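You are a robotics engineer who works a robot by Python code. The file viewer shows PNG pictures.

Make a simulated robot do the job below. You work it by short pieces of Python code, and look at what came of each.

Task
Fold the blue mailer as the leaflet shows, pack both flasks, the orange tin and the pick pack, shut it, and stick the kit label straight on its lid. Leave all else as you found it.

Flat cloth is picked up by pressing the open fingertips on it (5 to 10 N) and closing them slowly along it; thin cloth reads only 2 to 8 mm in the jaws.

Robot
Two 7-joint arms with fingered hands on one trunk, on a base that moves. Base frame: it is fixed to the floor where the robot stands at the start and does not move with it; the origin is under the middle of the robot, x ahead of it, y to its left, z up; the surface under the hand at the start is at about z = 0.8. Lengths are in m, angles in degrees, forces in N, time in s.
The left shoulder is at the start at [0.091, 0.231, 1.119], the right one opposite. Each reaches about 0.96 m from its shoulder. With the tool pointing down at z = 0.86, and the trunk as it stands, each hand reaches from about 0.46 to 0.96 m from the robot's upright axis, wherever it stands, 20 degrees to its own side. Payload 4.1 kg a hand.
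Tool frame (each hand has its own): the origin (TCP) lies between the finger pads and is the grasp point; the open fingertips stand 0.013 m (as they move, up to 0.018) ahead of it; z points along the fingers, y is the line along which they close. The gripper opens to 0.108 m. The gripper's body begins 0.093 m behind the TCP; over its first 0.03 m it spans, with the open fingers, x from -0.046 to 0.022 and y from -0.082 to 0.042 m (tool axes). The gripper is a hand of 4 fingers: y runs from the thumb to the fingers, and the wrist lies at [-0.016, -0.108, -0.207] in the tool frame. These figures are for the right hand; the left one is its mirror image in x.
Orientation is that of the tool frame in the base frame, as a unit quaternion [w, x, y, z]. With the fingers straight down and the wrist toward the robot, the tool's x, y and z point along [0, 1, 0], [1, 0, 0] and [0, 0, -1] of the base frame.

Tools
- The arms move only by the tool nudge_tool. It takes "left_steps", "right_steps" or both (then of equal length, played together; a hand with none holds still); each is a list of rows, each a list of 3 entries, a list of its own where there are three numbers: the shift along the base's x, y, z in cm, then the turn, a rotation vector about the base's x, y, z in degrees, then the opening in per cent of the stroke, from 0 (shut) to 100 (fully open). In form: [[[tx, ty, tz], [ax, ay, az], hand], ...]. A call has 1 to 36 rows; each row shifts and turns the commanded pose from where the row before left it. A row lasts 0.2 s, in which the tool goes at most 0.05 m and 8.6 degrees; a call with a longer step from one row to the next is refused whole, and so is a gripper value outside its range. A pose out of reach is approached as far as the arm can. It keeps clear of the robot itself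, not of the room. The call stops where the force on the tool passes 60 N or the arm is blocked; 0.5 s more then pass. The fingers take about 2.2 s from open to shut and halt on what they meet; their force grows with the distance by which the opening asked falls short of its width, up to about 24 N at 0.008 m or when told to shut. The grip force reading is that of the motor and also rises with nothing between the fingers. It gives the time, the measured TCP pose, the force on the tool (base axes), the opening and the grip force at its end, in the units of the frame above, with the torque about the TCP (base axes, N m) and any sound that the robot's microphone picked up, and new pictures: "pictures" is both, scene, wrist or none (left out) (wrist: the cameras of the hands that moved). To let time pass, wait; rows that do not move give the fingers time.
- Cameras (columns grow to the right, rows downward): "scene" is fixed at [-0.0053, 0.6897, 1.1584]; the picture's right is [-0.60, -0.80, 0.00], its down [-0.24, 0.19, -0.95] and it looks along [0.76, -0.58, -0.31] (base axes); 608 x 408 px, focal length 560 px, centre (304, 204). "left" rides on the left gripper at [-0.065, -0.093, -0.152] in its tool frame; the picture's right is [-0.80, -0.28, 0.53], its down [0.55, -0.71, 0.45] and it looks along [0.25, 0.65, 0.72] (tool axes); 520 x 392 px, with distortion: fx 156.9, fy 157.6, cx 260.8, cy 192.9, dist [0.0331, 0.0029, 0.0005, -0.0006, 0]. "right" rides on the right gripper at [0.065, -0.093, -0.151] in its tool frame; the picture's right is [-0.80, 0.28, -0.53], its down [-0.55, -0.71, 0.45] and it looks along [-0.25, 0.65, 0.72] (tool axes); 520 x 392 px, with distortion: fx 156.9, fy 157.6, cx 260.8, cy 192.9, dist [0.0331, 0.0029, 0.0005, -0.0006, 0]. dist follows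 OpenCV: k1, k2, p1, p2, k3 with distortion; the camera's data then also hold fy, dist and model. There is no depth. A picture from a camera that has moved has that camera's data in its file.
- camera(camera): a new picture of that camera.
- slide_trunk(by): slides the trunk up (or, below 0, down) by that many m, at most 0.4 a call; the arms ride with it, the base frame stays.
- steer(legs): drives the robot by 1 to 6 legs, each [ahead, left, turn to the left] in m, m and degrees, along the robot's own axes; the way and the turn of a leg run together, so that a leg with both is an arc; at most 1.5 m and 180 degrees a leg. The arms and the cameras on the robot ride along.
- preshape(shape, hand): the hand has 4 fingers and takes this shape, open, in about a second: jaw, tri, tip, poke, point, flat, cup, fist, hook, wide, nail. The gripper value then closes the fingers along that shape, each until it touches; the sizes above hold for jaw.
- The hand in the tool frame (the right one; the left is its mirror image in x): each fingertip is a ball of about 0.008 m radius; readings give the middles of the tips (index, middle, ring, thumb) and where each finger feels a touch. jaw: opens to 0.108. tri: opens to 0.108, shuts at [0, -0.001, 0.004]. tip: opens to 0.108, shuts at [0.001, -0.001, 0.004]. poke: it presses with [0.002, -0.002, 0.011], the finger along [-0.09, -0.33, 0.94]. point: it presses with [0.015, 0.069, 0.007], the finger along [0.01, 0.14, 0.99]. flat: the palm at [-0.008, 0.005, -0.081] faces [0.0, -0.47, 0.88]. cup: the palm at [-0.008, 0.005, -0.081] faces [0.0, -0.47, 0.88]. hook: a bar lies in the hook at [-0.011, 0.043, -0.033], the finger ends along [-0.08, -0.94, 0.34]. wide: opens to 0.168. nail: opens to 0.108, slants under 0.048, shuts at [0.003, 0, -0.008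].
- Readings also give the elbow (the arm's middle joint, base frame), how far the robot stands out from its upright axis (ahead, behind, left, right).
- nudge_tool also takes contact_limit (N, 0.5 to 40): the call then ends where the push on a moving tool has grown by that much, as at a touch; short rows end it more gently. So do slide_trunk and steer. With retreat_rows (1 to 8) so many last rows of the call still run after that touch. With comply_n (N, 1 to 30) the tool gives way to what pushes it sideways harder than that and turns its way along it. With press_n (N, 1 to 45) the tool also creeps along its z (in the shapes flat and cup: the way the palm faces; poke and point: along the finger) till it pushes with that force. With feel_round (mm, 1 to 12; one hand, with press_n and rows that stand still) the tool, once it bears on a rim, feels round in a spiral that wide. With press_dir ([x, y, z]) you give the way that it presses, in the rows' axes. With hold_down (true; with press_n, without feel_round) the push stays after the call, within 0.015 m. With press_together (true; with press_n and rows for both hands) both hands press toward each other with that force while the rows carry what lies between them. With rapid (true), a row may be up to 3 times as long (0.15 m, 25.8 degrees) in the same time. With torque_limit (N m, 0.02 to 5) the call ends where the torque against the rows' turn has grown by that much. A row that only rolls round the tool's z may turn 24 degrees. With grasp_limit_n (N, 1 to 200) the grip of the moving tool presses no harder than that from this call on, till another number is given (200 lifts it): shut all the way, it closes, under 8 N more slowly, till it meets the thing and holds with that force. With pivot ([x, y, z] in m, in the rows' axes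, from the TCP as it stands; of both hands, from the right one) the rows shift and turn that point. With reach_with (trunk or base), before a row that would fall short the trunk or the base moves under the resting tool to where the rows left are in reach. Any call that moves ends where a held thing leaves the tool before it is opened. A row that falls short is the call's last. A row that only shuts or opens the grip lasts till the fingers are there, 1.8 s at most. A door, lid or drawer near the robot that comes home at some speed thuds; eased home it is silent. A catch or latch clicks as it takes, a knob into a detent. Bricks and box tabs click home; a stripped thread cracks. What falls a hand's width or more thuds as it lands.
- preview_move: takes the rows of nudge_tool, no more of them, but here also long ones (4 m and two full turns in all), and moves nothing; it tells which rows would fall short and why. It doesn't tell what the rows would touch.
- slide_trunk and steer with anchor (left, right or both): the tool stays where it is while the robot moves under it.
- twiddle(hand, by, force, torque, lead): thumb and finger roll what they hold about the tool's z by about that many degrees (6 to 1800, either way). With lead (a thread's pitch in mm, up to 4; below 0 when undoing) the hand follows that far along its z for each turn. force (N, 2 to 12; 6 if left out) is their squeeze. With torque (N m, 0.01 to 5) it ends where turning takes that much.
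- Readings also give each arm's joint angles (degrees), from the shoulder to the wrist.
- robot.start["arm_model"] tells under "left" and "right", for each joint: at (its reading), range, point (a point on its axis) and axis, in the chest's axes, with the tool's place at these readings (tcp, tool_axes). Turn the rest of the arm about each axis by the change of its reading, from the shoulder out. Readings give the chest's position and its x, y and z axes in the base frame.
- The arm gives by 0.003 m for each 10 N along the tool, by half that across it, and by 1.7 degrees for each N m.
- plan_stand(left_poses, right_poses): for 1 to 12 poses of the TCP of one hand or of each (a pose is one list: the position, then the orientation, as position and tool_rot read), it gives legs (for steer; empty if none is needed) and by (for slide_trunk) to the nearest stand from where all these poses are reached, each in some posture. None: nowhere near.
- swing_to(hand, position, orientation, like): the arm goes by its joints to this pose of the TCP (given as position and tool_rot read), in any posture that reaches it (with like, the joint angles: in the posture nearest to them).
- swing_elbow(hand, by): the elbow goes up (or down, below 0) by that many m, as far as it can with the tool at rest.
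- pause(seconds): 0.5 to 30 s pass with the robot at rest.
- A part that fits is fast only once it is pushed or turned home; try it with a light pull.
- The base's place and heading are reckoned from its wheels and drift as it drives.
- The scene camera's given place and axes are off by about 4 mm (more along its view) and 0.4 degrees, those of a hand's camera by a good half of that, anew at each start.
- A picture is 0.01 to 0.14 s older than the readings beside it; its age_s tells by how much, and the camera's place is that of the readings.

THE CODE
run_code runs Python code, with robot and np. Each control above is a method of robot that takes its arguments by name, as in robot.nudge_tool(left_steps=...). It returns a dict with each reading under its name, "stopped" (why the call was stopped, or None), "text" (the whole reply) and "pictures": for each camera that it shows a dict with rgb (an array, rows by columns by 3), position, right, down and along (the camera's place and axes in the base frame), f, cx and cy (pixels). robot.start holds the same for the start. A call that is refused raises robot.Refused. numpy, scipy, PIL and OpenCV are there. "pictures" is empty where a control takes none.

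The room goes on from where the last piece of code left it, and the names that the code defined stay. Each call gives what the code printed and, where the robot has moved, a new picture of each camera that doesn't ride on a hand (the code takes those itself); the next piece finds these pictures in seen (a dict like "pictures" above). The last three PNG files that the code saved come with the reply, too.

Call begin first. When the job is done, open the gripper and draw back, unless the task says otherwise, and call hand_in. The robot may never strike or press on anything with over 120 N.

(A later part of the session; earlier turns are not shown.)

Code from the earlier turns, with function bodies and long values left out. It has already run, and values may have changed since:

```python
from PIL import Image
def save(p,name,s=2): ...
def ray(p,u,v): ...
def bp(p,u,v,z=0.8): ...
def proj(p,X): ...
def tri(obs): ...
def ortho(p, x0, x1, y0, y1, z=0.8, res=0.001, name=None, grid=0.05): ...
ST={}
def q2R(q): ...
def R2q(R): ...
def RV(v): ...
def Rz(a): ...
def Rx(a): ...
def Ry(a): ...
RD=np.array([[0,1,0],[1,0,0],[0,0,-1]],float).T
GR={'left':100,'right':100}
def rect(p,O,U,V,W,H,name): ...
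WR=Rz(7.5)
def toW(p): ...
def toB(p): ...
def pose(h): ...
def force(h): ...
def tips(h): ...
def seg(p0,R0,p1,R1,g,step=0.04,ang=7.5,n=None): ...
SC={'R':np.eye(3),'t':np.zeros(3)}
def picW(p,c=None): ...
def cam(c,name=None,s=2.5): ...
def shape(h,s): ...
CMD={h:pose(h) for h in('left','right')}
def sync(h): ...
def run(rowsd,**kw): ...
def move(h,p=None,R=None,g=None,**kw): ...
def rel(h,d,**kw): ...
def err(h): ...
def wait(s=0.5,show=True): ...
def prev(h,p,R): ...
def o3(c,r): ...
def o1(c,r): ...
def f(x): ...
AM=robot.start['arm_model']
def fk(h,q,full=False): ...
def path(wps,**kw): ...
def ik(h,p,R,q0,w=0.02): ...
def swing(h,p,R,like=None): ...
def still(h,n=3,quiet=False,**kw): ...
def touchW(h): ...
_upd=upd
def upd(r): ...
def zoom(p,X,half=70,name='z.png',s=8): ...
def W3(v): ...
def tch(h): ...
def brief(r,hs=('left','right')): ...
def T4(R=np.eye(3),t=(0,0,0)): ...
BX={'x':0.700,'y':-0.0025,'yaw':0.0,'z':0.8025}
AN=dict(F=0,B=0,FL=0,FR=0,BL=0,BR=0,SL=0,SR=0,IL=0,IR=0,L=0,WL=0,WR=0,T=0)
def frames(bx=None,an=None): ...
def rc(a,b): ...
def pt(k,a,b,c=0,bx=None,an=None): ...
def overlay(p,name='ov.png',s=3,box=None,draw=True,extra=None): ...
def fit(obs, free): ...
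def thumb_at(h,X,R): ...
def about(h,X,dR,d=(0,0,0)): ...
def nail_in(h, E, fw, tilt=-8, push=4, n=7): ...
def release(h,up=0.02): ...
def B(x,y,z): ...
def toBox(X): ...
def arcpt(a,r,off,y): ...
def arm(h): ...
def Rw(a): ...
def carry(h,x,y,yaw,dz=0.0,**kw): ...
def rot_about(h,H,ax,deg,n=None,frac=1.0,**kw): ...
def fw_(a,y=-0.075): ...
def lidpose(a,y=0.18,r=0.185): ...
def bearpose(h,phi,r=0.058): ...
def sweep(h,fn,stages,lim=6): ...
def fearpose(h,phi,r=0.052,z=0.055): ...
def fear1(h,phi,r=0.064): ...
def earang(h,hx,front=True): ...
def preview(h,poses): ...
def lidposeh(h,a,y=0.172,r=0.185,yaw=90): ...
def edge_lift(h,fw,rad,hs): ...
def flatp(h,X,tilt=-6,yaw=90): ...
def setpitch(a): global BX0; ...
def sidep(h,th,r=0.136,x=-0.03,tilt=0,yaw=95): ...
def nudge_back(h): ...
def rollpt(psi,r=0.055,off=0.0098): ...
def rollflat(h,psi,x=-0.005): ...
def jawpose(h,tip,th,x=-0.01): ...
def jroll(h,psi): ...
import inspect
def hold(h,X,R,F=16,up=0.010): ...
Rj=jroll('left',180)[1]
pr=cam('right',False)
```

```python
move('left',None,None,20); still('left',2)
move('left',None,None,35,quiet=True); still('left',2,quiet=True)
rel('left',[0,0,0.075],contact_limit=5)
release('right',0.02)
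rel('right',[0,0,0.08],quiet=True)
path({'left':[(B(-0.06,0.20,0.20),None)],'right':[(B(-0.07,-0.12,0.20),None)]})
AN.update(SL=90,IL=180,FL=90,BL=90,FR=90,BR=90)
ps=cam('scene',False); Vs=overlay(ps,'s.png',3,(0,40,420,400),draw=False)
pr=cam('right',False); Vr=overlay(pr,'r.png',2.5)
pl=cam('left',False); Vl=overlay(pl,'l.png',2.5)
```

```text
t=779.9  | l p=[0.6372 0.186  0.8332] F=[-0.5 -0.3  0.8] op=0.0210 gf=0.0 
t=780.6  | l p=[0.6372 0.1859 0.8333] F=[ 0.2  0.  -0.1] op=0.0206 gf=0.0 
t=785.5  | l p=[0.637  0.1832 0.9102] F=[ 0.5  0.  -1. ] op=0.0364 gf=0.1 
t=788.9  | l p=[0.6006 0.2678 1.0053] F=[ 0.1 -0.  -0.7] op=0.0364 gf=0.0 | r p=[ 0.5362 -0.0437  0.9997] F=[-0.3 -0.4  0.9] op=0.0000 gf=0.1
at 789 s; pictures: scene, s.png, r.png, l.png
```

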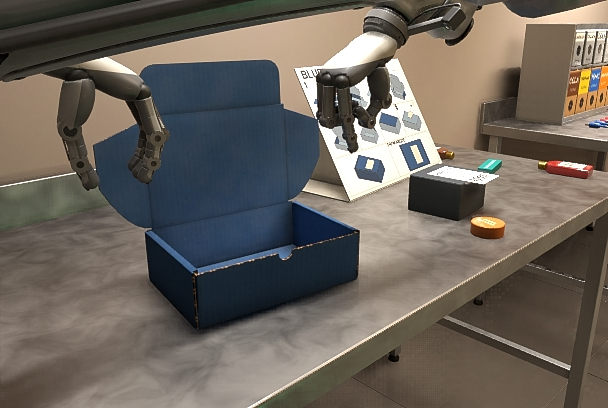

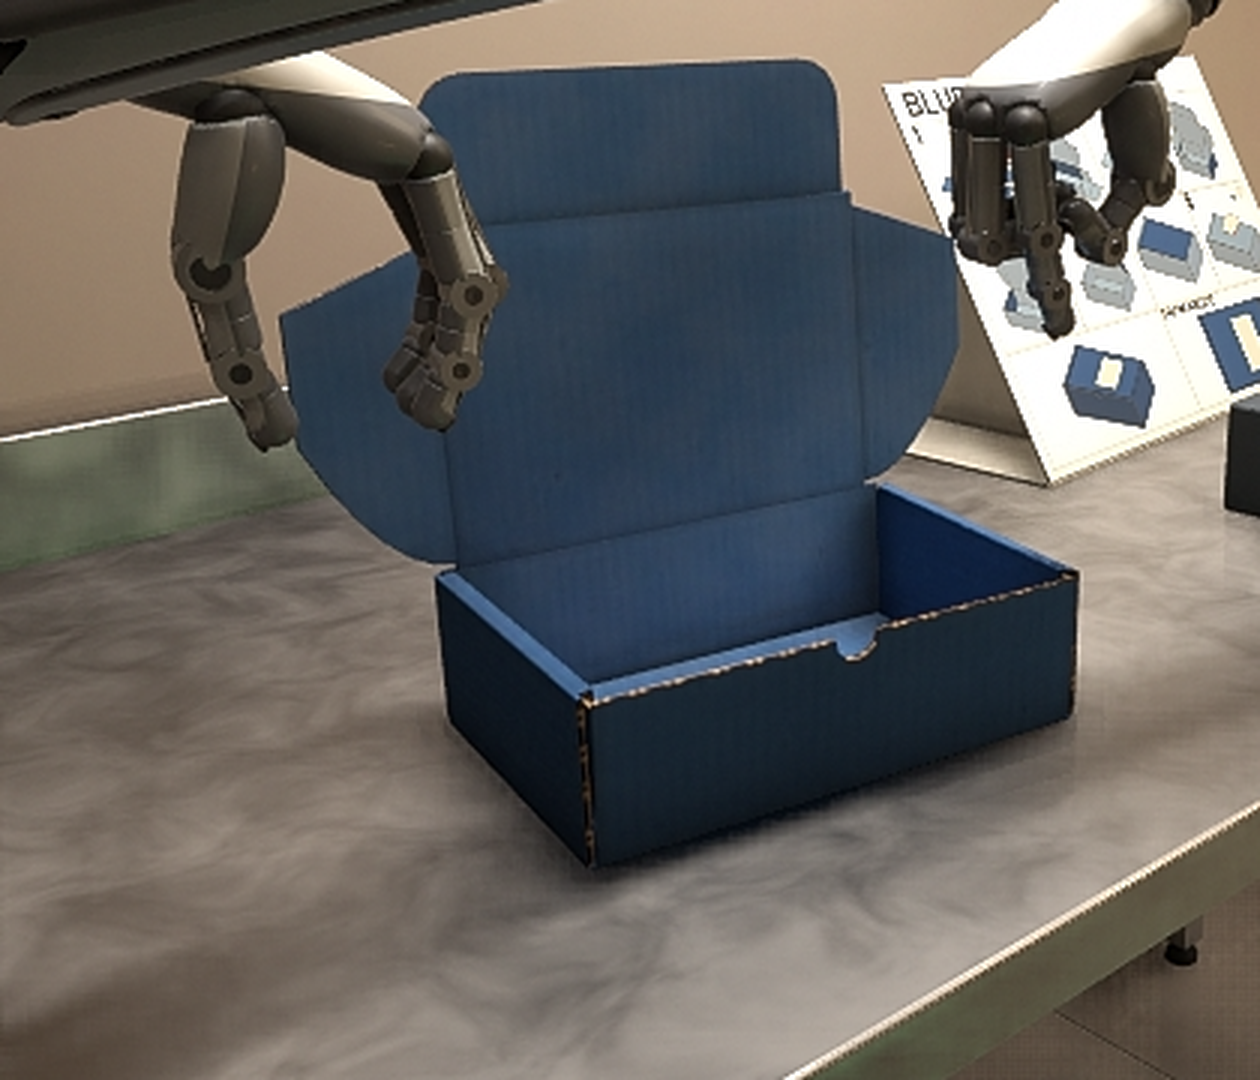

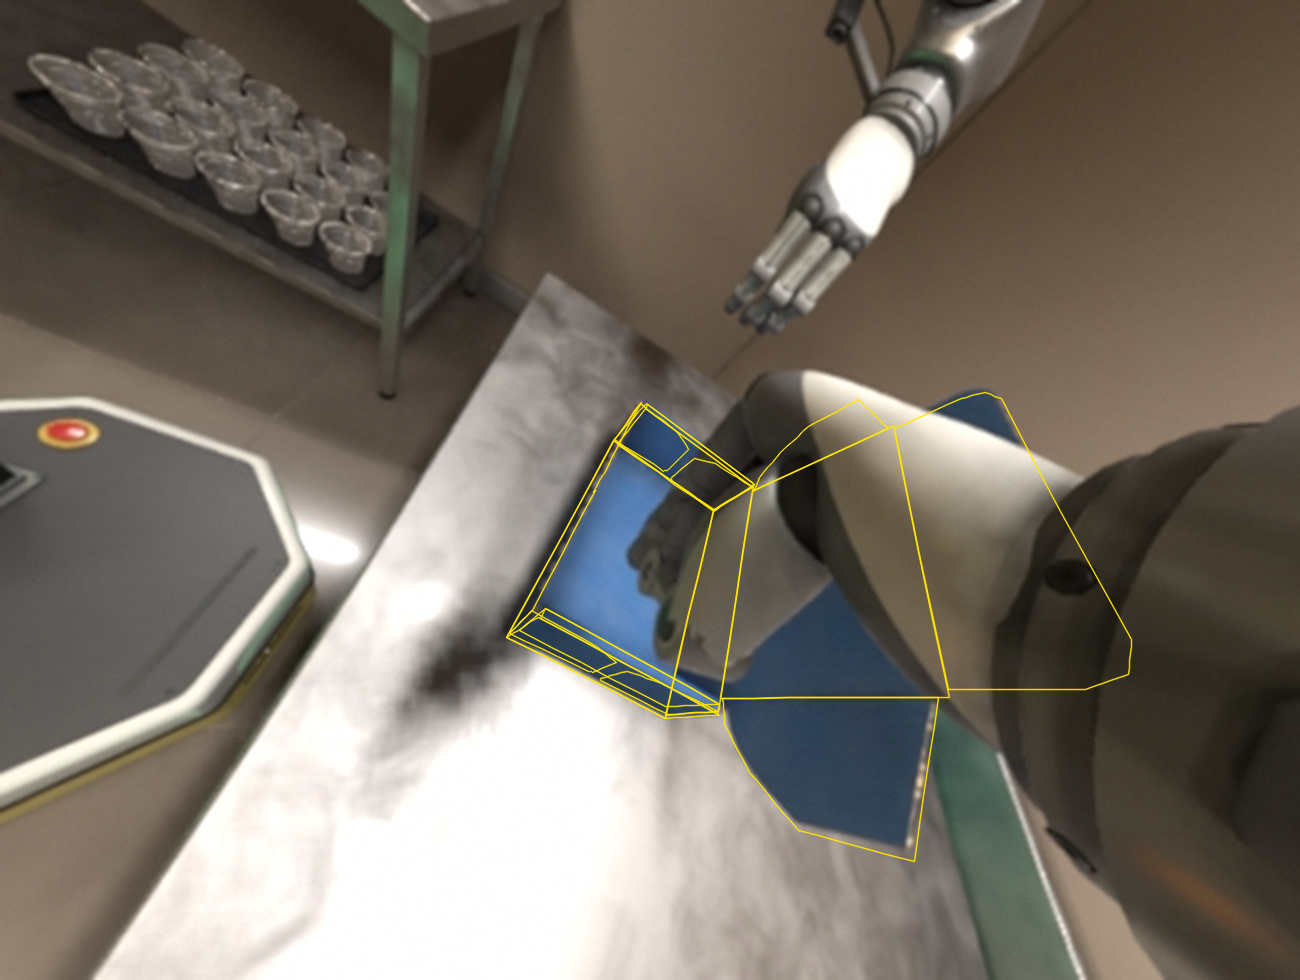

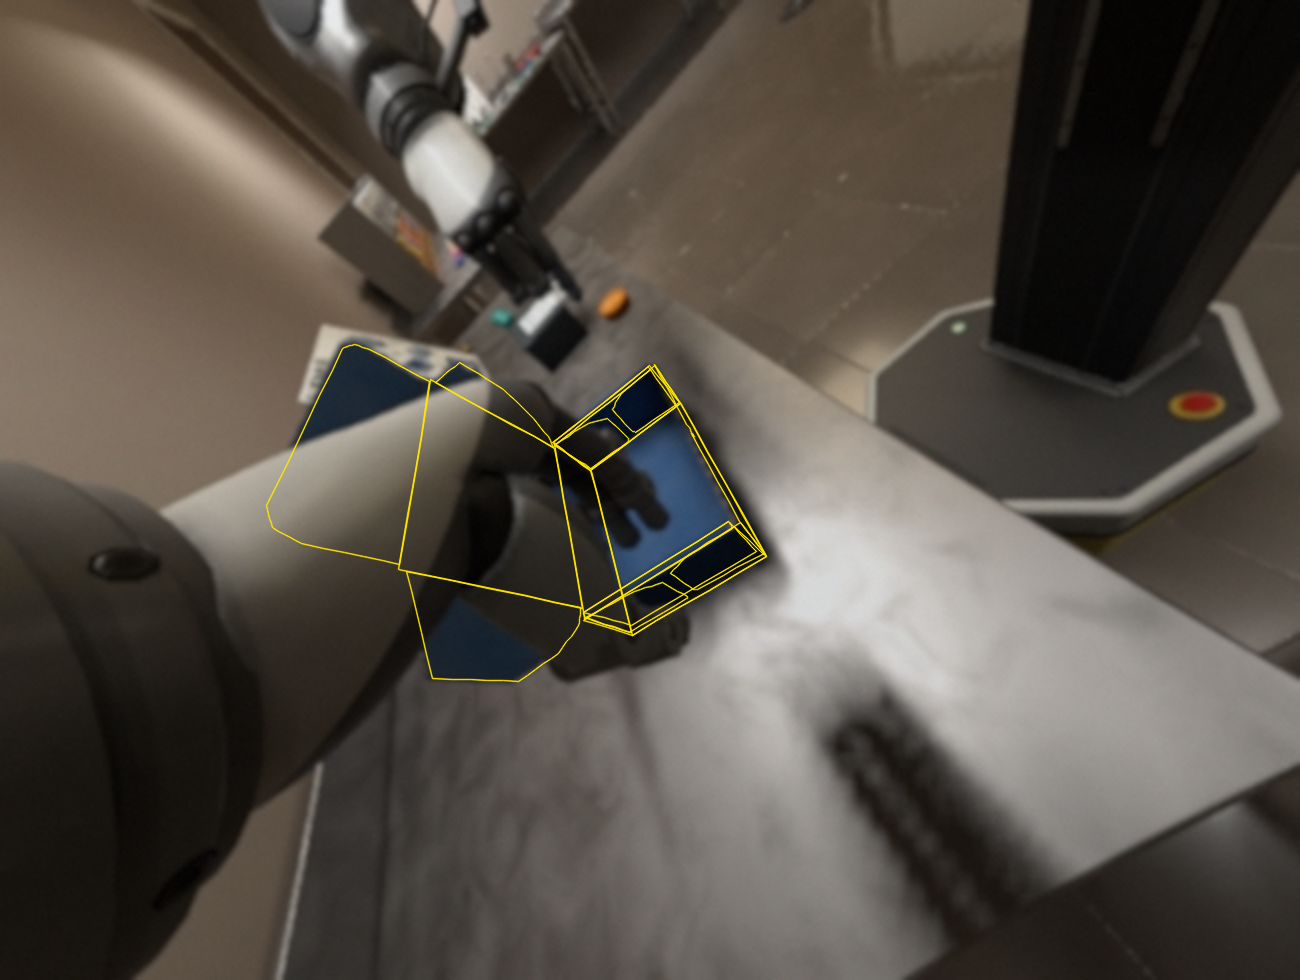

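```python
fit([(Vs,'base',-0.081,0.1255,592,866),(Vs,'base',-0.081,-0.1255,1072,715),(Vs,'base',0.081,0.1255,451,722),(Vs,'F',0.076,-0.123,591,704),(Vs,'F',0.076,0.123,1078,574),(Vs,'L',0.158,-0.114,850,193),(Vs,'SL',0.0765,-0.081,438,576)],['x','y','yaw','F','L'])
ex=Rz(BX['yaw'])@np.array([1,0,0.]); ey=Rz(BX['yaw'])@np.array([0,1,0.])
shape('right','jaw')
preview('right',[(np.array([0.50,-0.30,1.02]),RD)])
preview('left',[(np.array([0.42,0.30,1.0]),Rz(-45)@RD)])
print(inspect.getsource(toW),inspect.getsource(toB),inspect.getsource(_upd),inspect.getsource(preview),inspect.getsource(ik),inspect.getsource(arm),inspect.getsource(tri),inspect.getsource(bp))
print(SC)
```

```text
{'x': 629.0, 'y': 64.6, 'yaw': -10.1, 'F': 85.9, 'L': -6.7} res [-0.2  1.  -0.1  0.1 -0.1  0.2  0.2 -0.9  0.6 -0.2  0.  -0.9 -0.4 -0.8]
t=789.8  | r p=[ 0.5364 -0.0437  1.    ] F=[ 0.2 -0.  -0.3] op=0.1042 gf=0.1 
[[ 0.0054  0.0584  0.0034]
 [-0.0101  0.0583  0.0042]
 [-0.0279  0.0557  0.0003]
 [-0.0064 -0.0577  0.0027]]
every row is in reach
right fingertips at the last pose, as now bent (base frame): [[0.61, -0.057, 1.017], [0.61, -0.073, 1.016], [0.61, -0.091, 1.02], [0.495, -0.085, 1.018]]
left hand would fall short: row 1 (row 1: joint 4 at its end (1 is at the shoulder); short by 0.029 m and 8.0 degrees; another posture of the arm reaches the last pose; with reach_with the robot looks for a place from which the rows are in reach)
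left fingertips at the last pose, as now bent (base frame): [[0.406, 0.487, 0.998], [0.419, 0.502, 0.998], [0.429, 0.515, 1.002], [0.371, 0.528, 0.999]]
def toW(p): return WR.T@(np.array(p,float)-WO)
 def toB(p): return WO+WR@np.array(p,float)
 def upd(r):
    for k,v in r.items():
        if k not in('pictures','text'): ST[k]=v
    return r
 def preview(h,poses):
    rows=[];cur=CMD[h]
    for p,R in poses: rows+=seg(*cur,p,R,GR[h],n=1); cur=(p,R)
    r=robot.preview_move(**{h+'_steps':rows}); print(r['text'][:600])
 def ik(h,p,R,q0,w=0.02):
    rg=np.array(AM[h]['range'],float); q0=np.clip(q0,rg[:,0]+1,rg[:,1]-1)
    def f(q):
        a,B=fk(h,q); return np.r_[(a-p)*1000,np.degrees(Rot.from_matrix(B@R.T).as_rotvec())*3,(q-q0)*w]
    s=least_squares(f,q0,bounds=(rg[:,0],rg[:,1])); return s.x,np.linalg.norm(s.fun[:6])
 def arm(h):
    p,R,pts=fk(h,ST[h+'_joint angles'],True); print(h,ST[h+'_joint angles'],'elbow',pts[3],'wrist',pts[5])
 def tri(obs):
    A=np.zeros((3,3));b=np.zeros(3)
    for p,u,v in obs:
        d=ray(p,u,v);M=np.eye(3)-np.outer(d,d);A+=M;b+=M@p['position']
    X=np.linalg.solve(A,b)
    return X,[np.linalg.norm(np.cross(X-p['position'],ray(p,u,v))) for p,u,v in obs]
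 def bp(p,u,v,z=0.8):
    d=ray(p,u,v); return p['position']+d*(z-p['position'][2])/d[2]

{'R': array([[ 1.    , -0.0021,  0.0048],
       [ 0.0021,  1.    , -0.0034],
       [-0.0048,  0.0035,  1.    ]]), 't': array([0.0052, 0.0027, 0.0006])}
at 790 s; pictures: scene
```

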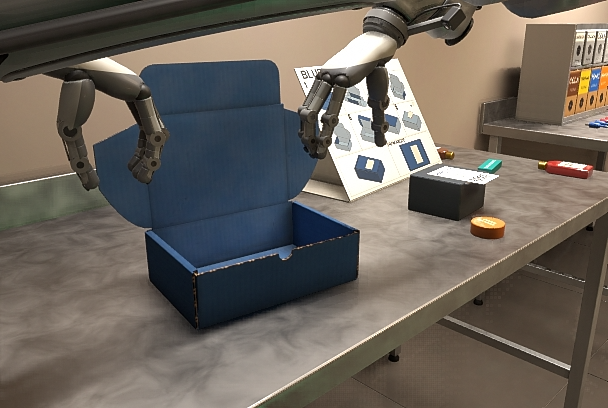

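```python
move('right',[0.50,-0.30,1.02],RD)
move('left',[0.54,0.33,1.0],Rz(-70)@RD)
print(ST['right_joint angles'],ST['left_joint angles'])
r=upd(robot.steer(legs=[[0.10,-0.33,0]],anchor='left')); print(r['stopped'],r['robot x, y, heading'])
sync('left');sync('right'); brief(r)
print(toW(r['robot x, y, heading'][:2]+[0]))
pr=cam('right','r.png',2.5)
```

```text
t=793.1  | r p=[ 0.5028 -0.2856  1.0193] F=[-0.1  0.5  0.4] op=0.1057 gf=0.2 ['right hand out of reach, approached as far as the arm can: row 11 (row 11: joint 3, 4 at its end (1 is at the shoulder); short by 0.012 m and 4.0 degrees)']
t=794.5  | l p=[0.5366 0.3273 1.0048] F=[ 0.9  1.  -0.3] op=0.0364 gf=0.0 
[118.1, 85.0, -146.4, 144.0, 25.0, -45.4, 104.8] [31.9, 80.4, -27.2, 120.7, 103.2, -62.3, -28.8]
None [0.1519, -0.1409, 7.2]
t=801.6  | l p=[0.533  0.3437 1.0038] F=[-1.   0.  -0.4] op=0.0364 gf=0.1 | r p=[ 0.5993 -0.6002  1.0186] F=[ 0.1  0.4 -0.1] op=0.1057 gf=0.0 
[ 0.096 -0.317  0.   ]
at 802 s; pictures: scene, r.png
```

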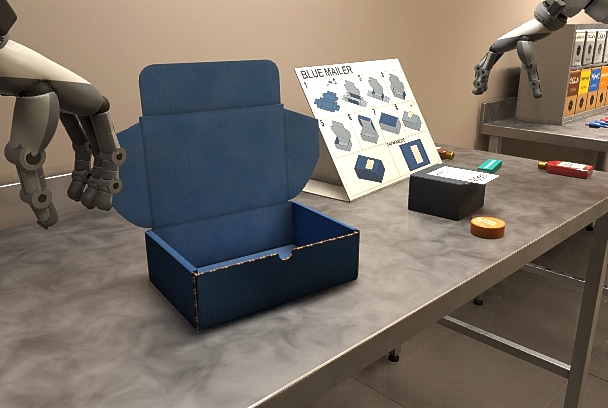

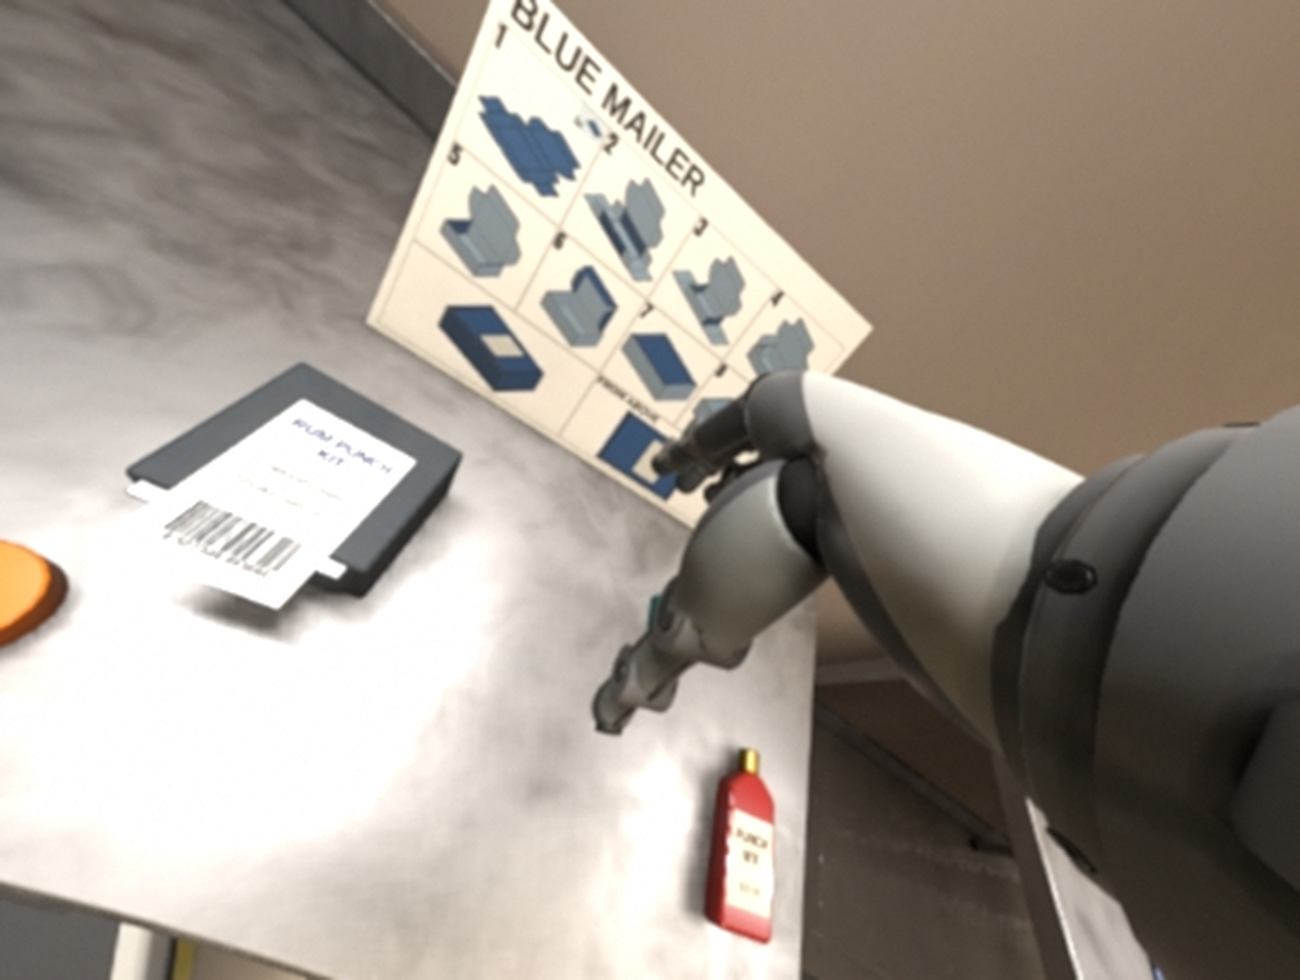

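```python
move('right',[0.62,-0.92,1.02],RD)
print(ST['right_joint angles'],toW(ST['right_elbow']))
pA=cam('right','a.png',2.5)
ortho(pA,0.40,1.05,-1.08,-0.62,z=0.82,res=0.0006,name='o.png')
```

```text
t=803.8  | r p=[ 0.6193 -0.9209  1.0233] F=[0.3 0.1 0.2] op=0.1057 gf=0.0 
[100.6, 111.1, -124.0, 112.6, 81.9, -28.1, 25.0] [ 0.1893 -0.9198  1.3592]
at 804 s; pictures: scene, a.png, o.png
```

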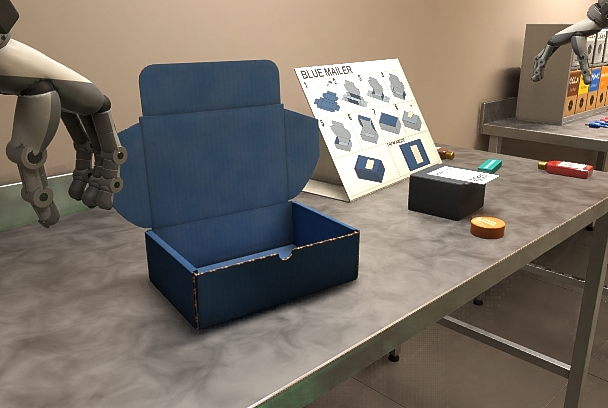

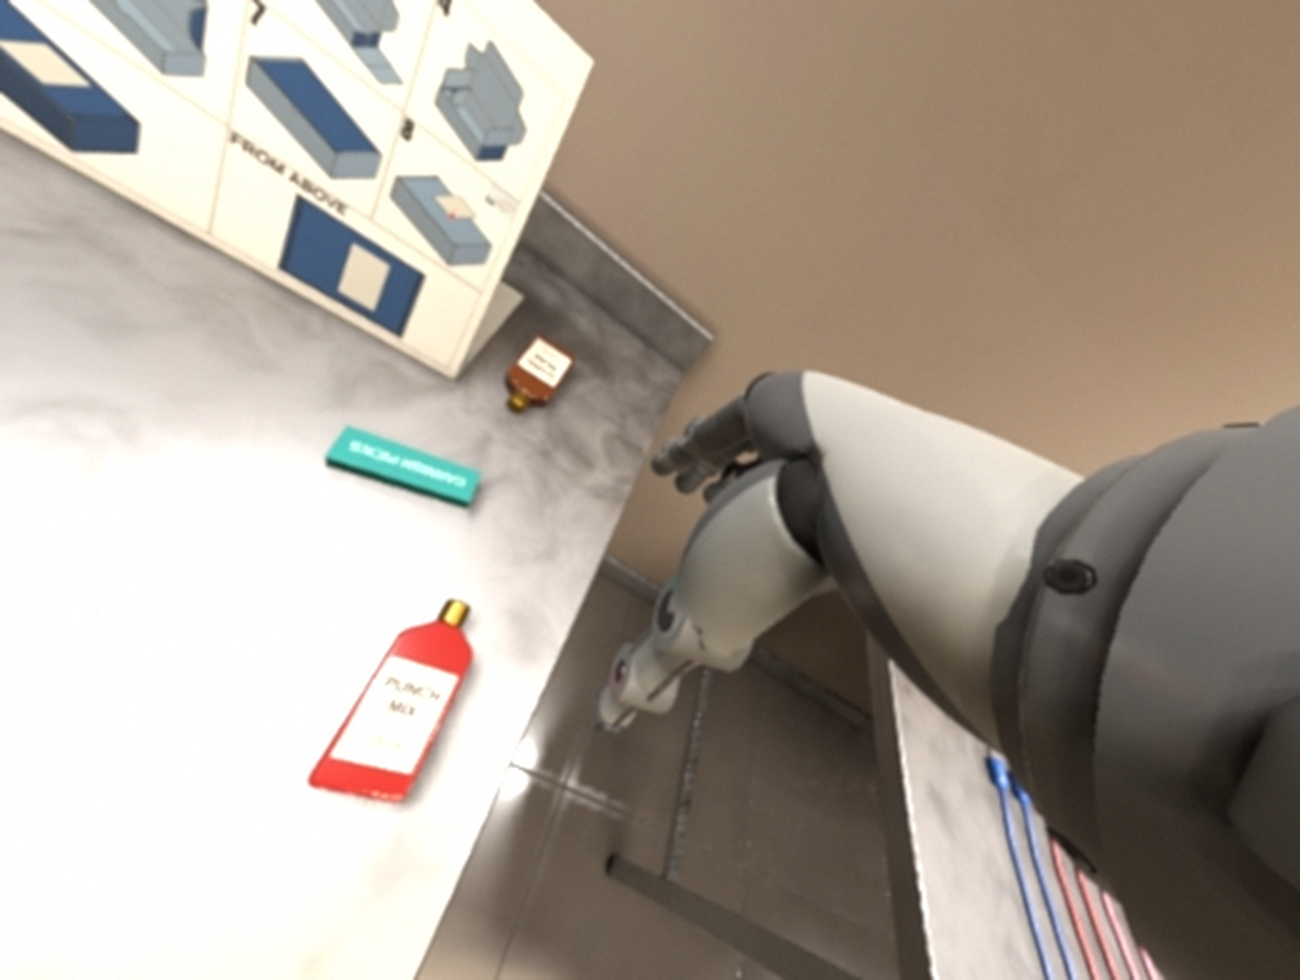

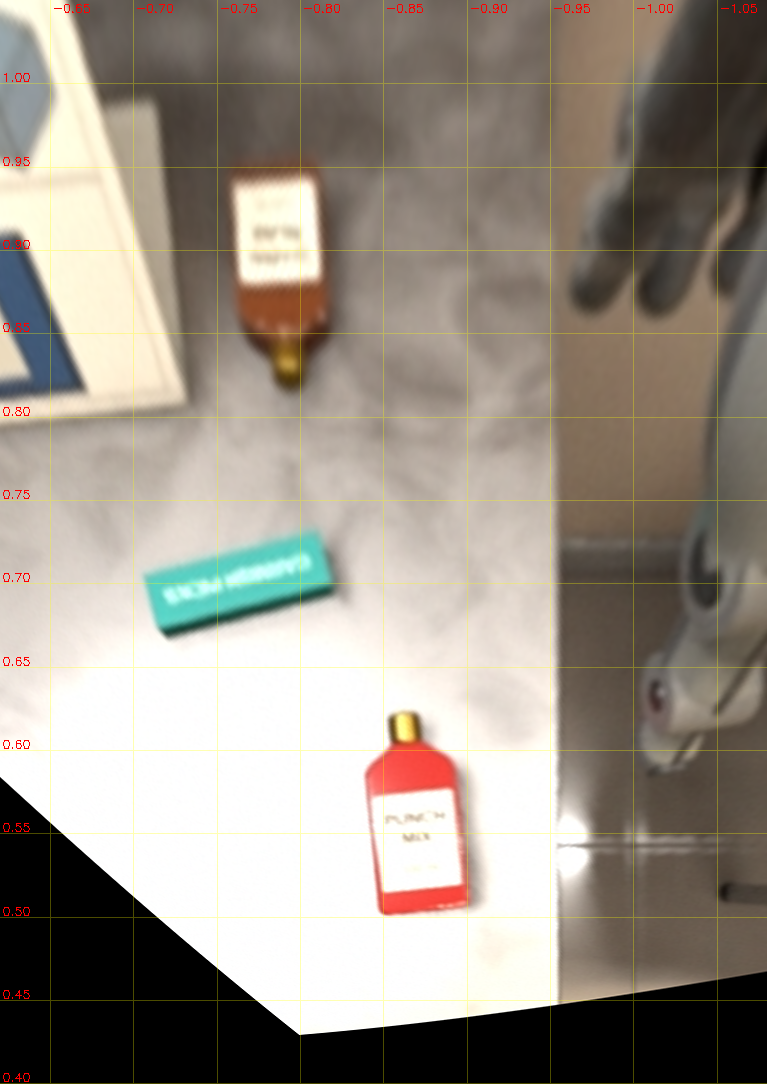

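```python
move('right',[0.72,-0.90,0.96],RD)
pB=cam('right','b.png',2.5)
def PS(p,R): return [float(x) for x in toB(p)]+R2q(WR@R)
Rr=lambda a:Rz(a+90)@RD
poses=[PS([0.905,-0.786,0.815],Rr(4)),PS([0.55,-0.87,0.815],Rr(6)),PS(B(0,0.045,0.018),Rr(BX['yaw'])),PS(B(0,-0.035,0.018),Rr(BX['yaw'])),PS(B(0,0.045,0.15),Rr(BX['yaw']))]
print(robot.plan_stand(right_poses=poses)['text'])
print(robot.plan_stand(right_poses=poses[1:])['text'])
print(robot.plan_stand(right_poses=poses[:1])['text'])
pl=cam('left',False); Vl=overlay(pl,'l.png',2.5)
print(AM['right']['range'])
```

```text
t=804.8  | r p=[ 0.7186 -0.8969  0.9601] F=[ 0.4  0.1 -0.1] op=0.1057 gf=0.1 
legs: [[0.3, 0.0, 0.0], [0.0, 0.0, 15.0]]
by: 0.0
legs: [[0.15, 0.075, 0.0]]
by: -0.1
legs: [[0.3, -0.075, 0.0]]
by: 0.0
[[-66.0, 170.0], [-23.0, 147.0], [-147.0, 147.0], [2.0, 144.0], [-164.0, 164.0], [-115.0, 115.0], [-172.0, 172.0]]
at 805 s; pictures: scene, b.png, l.png
```

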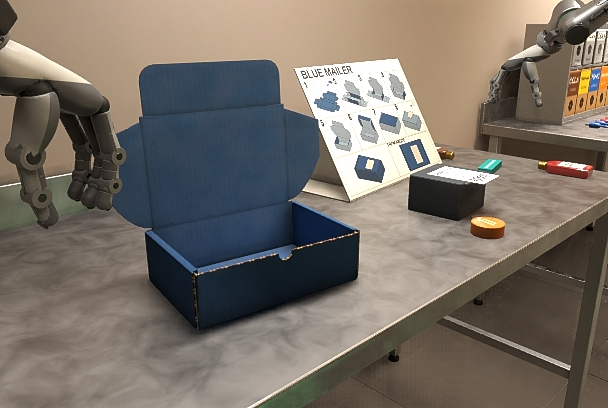

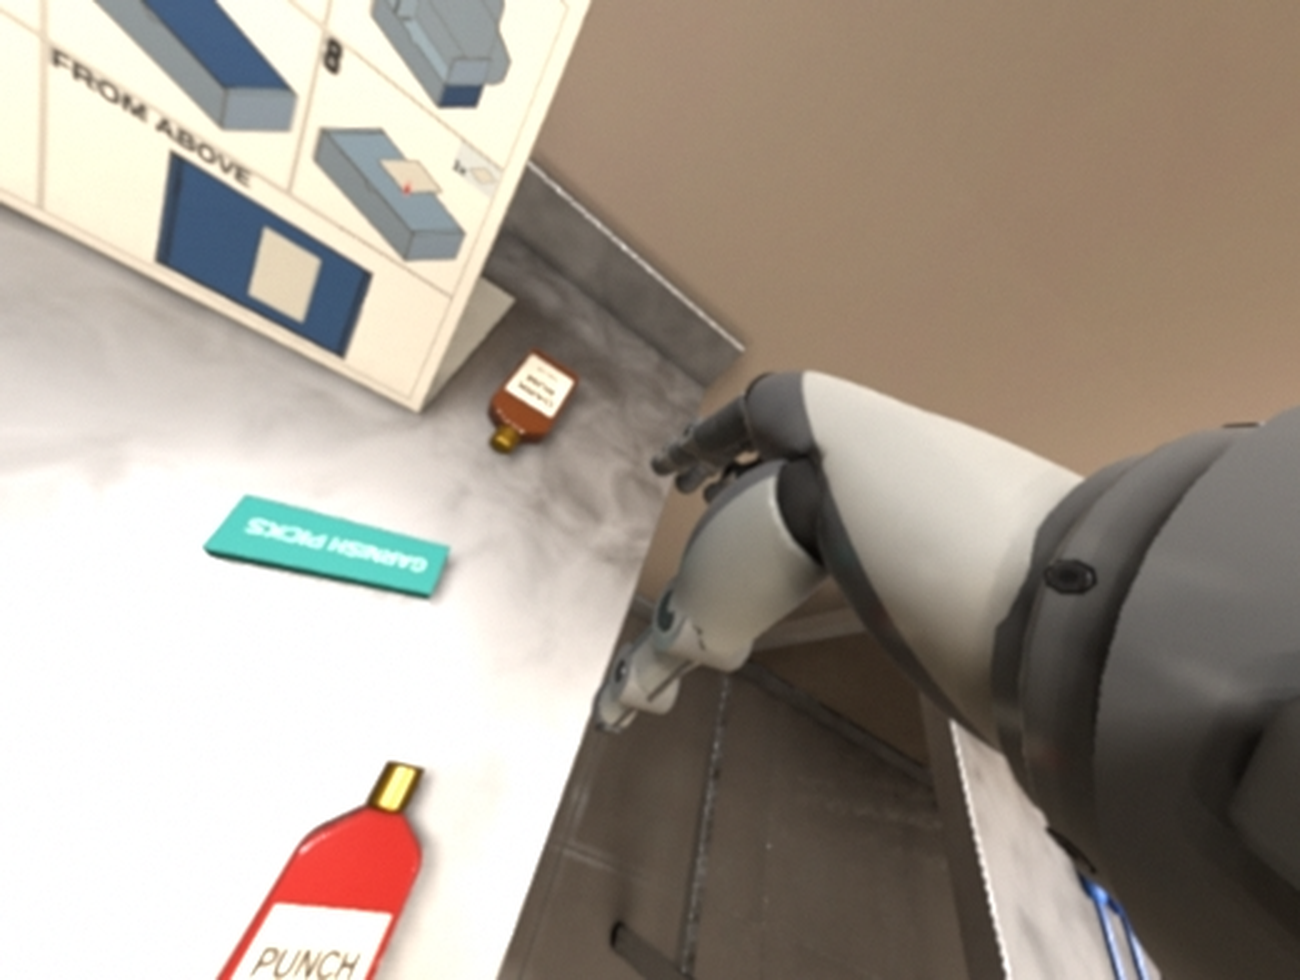

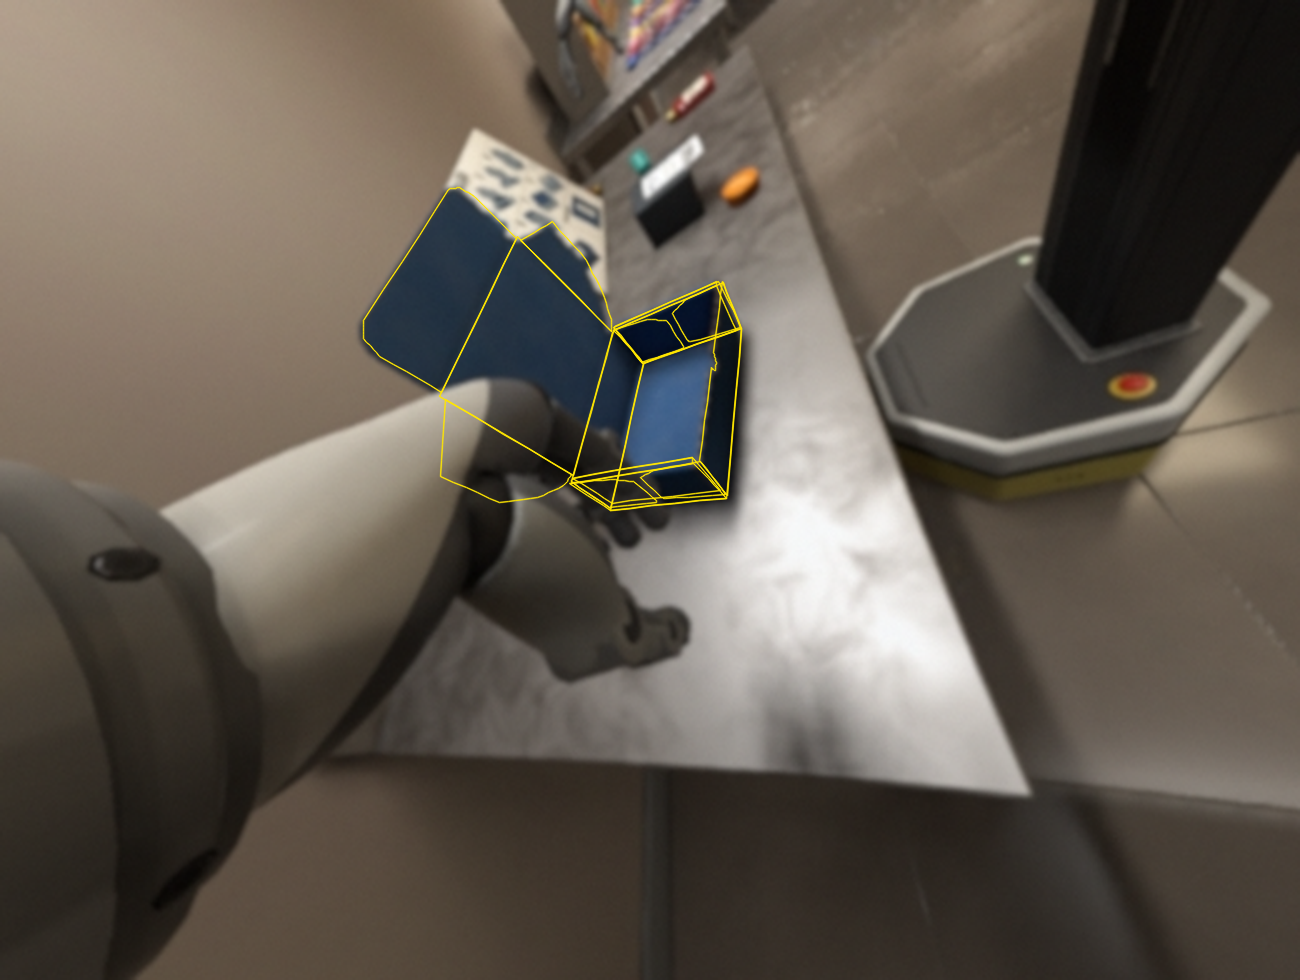

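```python
def U(u,s=2.5): return (u+0.5)/s-0.5
def T2(a,b,pa=None,pb=None):
    X,e=tri([(pa or pA,U(a[0]),U(a[1])),(pb or pB,U(b[0]),U(b[1]))]); print(X.round(4),np.round(e,4)); return X
print('pack');[T2(a,b) for a,b in zip([(346,427),(481,471),(472,498),(327,458)],[(246,495),(450,546),(433,592),(205,547)])]
print('red');[T2(a,b) for a,b in zip([(388,656),(462,674),(457,603)],[(276,903),(392,911),(405,765)])]
print('rum');[T2(a,b) for a,b in zip([(540,339),(573,360),(551,389),(519,367)],[(531,353),(576,382),(549,417),(505,390)])]
a=ortho(pA,0.47,0.65,-0.94,-0.80,z=0.825,res=0.0003,grid=0.02)
b=ortho(pB,0.80,0.98,-0.86,-0.72,z=0.825,res=0.0003,grid=0.02)
c=ortho(pB,0.62,0.80,-0.84,-0.69,z=0.816,res=0.0003,grid=0.02)
n=min(len(a),len(b),len(c)); Image.fromarray(np.hstack([a[:n],b[:n],c[:n]])).save('o.png')
```

```text
pack
[ 0.7103 -0.7009  0.8059] [0.0002 0.0002]
[ 0.7366 -0.8099  0.8149] [0.0008 0.0008]
[ 0.703  -0.8198  0.8237] [0.0006 0.0006]
[ 0.6777 -0.7113  0.8078] [0.0002 0.0002]
red
[ 0.5713 -0.8441  0.8209] [0.0021 0.0021]
[ 0.5783 -0.8916  0.8247] [0.0003 0.0003]
[ 0.6232 -0.8617  0.8117] [0.0014 0.0014]
rum
[ 0.9687 -0.755   0.7948] [0.0015 0.0015]
[ 0.9438 -0.8103  0.8214] [0.0008 0.0008]
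[ 0.925  -0.8061  0.7732] [0.0011 0.0011]
[ 0.9136 -0.7586  0.7832] [0.0008 0.0008]
at 805 s; pictures: o.png
```

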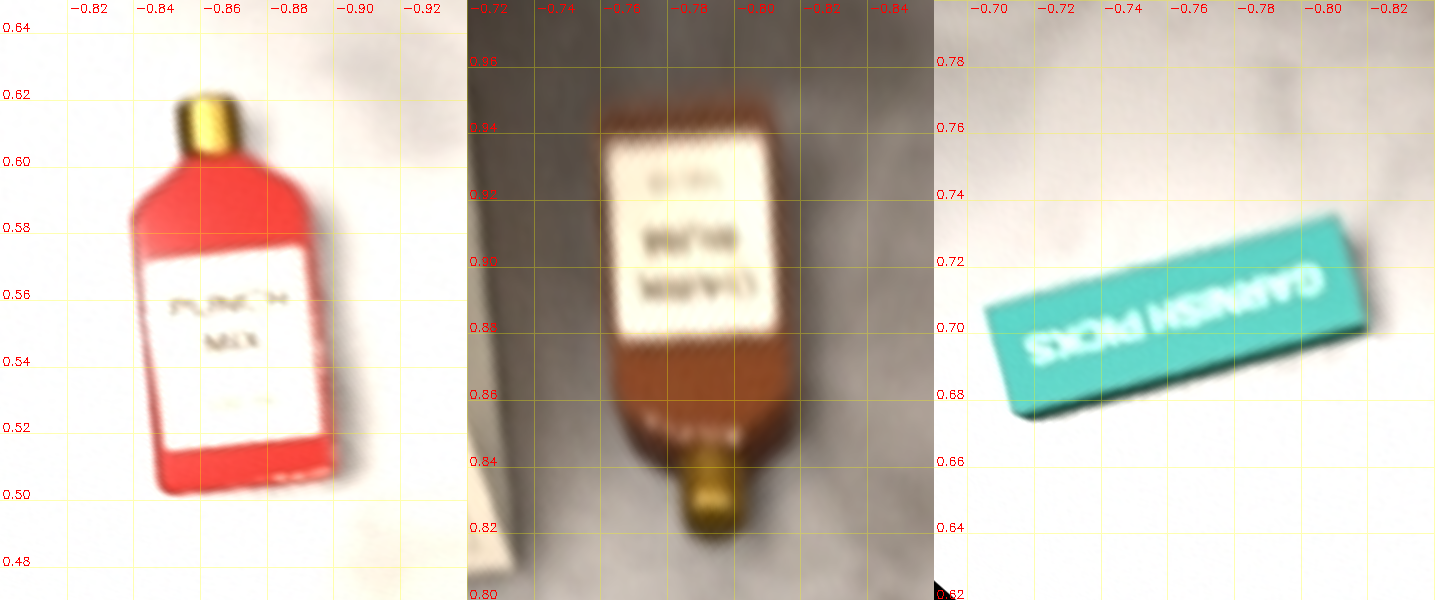

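```python
def RB(): return toW(list(ST['robot x, y, heading'][:2])+[0])
pk=RB()+[0.30,0.55,1.0]
preview('left',[(pk,Rz(-70)@RD)])
move('left',pk,Rz(-70)@RD); print(ST['left_joint angles'])
Rg=Rr(6); Pg=np.array([0.540,-0.870,0.816])
preview('right',[(Pg+[0.04,0,0.12],Rg),(Pg,Rg)])
```

```text
every row is in reach
left fingertips at the last pose, as now bent (base frame): [[0.381, 0.417, 0.995], [0.399, 0.425, 0.995], [0.414, 0.432, 0.999], [0.367, 0.469, 0.996]]
t=807.1  | l p=[0.3949 0.2349 0.9996] F=[-0.9 -0.3 -0.5] op=0.0364 gf=0.1 
[25.9, 127.2, -62.8, 114.2, 164.6, -51.7, -107.6]
every row is in reach
right fingertips at the last pose, as now bent (base frame): [[0.642, -0.574, 0.813], [0.66, -0.569, 0.813], [0.677, -0.565, 0.817], [0.687, -0.69, 0.815]]
at 807 s; pictures: scene
```

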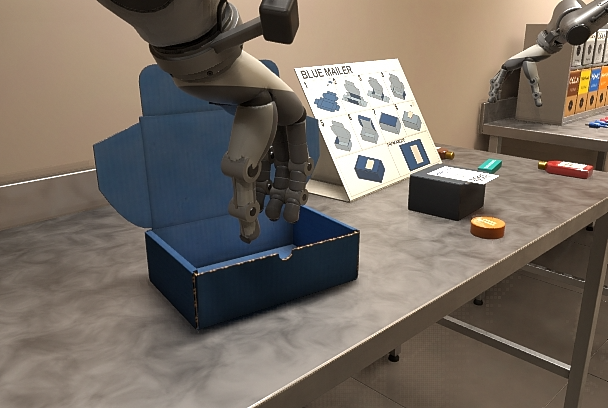

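```python
move('right',Pg+[0.02,0,0.12],Rg,70)
move('right',Pg+[0,0,0.05],Rg,70)
print(ST['right_joint angles'],toW(ST['right_elbow']))
pC=cam('right','c.png',2.5)
ortho(pC,0.47,0.65,-0.95,-0.79,z=0.823,res=0.0003,grid=0.02,name='o.png')
print(tips('right'))
```

```text
t=810.2  | r p=[ 0.5603 -0.8721  0.9385] F=[-0.5 -0.3 -0.4] op=0.0786 gf=0.0 
t=811.7  | r p=[ 0.5415 -0.8705  0.8679] F=[-0.7  0.8  0.3] op=0.0786 gf=0.0 
[61.5, 90.9, -92.2, 86.2, 144.5, -65.9, -112.6] [ 0.3063 -0.9131  1.2858]
[[ 0.5292 -0.8269  0.8631]
 [ 0.5469 -0.8253  0.8644]
 [ 0.5632 -0.8217  0.8681]
 [ 0.5512 -0.9155  0.8648]]
at 812 s; pictures: scene, c.png, o.png
```

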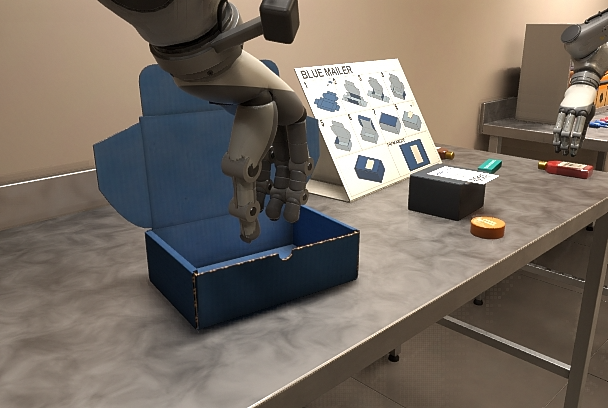

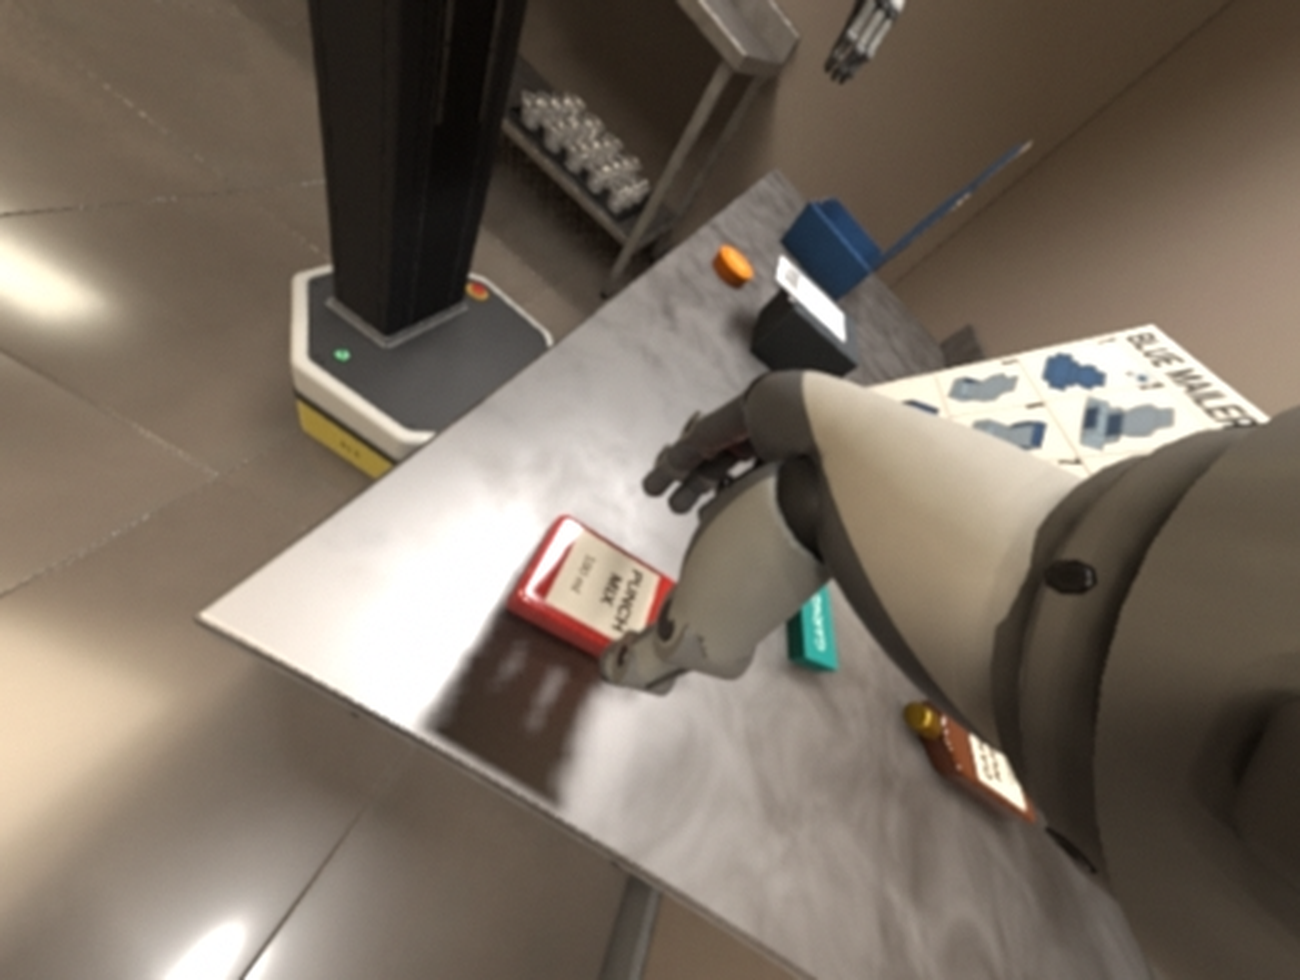

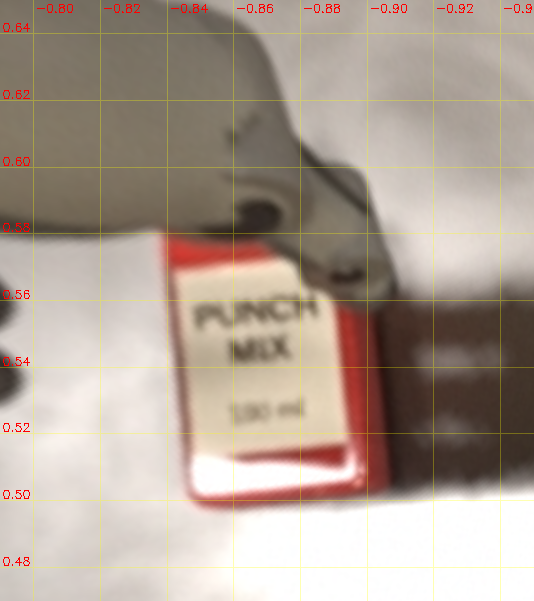

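```python
move('right',[0.543,-0.868,0.8165],Rg,70,contact_limit=3)
move('right',None,None,30,grasp_limit_n=15); still('right',4)
print(tips('right'))
sync_=CMD['right']
rel('right',[0,0,0.03],step=0.008); r=still('right',3)
pC=cam('right','c.png',2.5)
```

```text
t=814.2  | r p=[ 0.5451 -0.8676  0.8168] F=[ 0.3 -0.3  0.4] op=0.0786 gf=0.1 
t=815.7  | r p=[ 0.545  -0.8676  0.8166] F=[ 0.1 -0.   0. ] op=0.0488 gf=14.8 tch=[[0.5342, -0.8424, 0.8124], [0.5512, -0.8414, 0.8134], [0.5699, -0.8395, 0.8167], [0.5523, -0.8988, 0.8134]] 
t=817.0  | r p=[ 0.545  -0.8677  0.8166] F=[-0.2  0.1 -0.3] op=0.0488 gf=14.8 tch=[[0.5343, -0.8426, 0.8124], [0.5511, -0.8424, 0.8117], [0.5697, -0.8402, 0.8165], [0.5526, -0.8982, 0.8132]] 
[[ 0.5332 -0.8377  0.8133]
 [ 0.5516 -0.8359  0.8127]
 [ 0.5693 -0.8339  0.8159]
 [ 0.5517 -0.9027  0.8128]]
t=818.3  | r p=[ 0.5469 -0.8694  0.8483] F=[-0.3  0.4 -0.4] op=0.0487 gf=14.5 tch=[[0.5359, -0.8448, 0.8444], [0.5533, -0.8436, 0.8446], [0.5721, -0.8413, 0.8481], [0.554, -0.8999, 0.8456]] 
t=819.4  | r p=[ 0.5469 -0.8691  0.8481] F=[-0.  -0.1 -1. ] op=0.0487 gf=15.0 tch=[[0.5362, -0.8447, 0.8434], [0.5535, -0.8435, 0.8441], [0.5723, -0.8415, 0.8483], [0.5537, -0.8992, 0.8454]]
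at 819 s; pictures: scene, c.png
```

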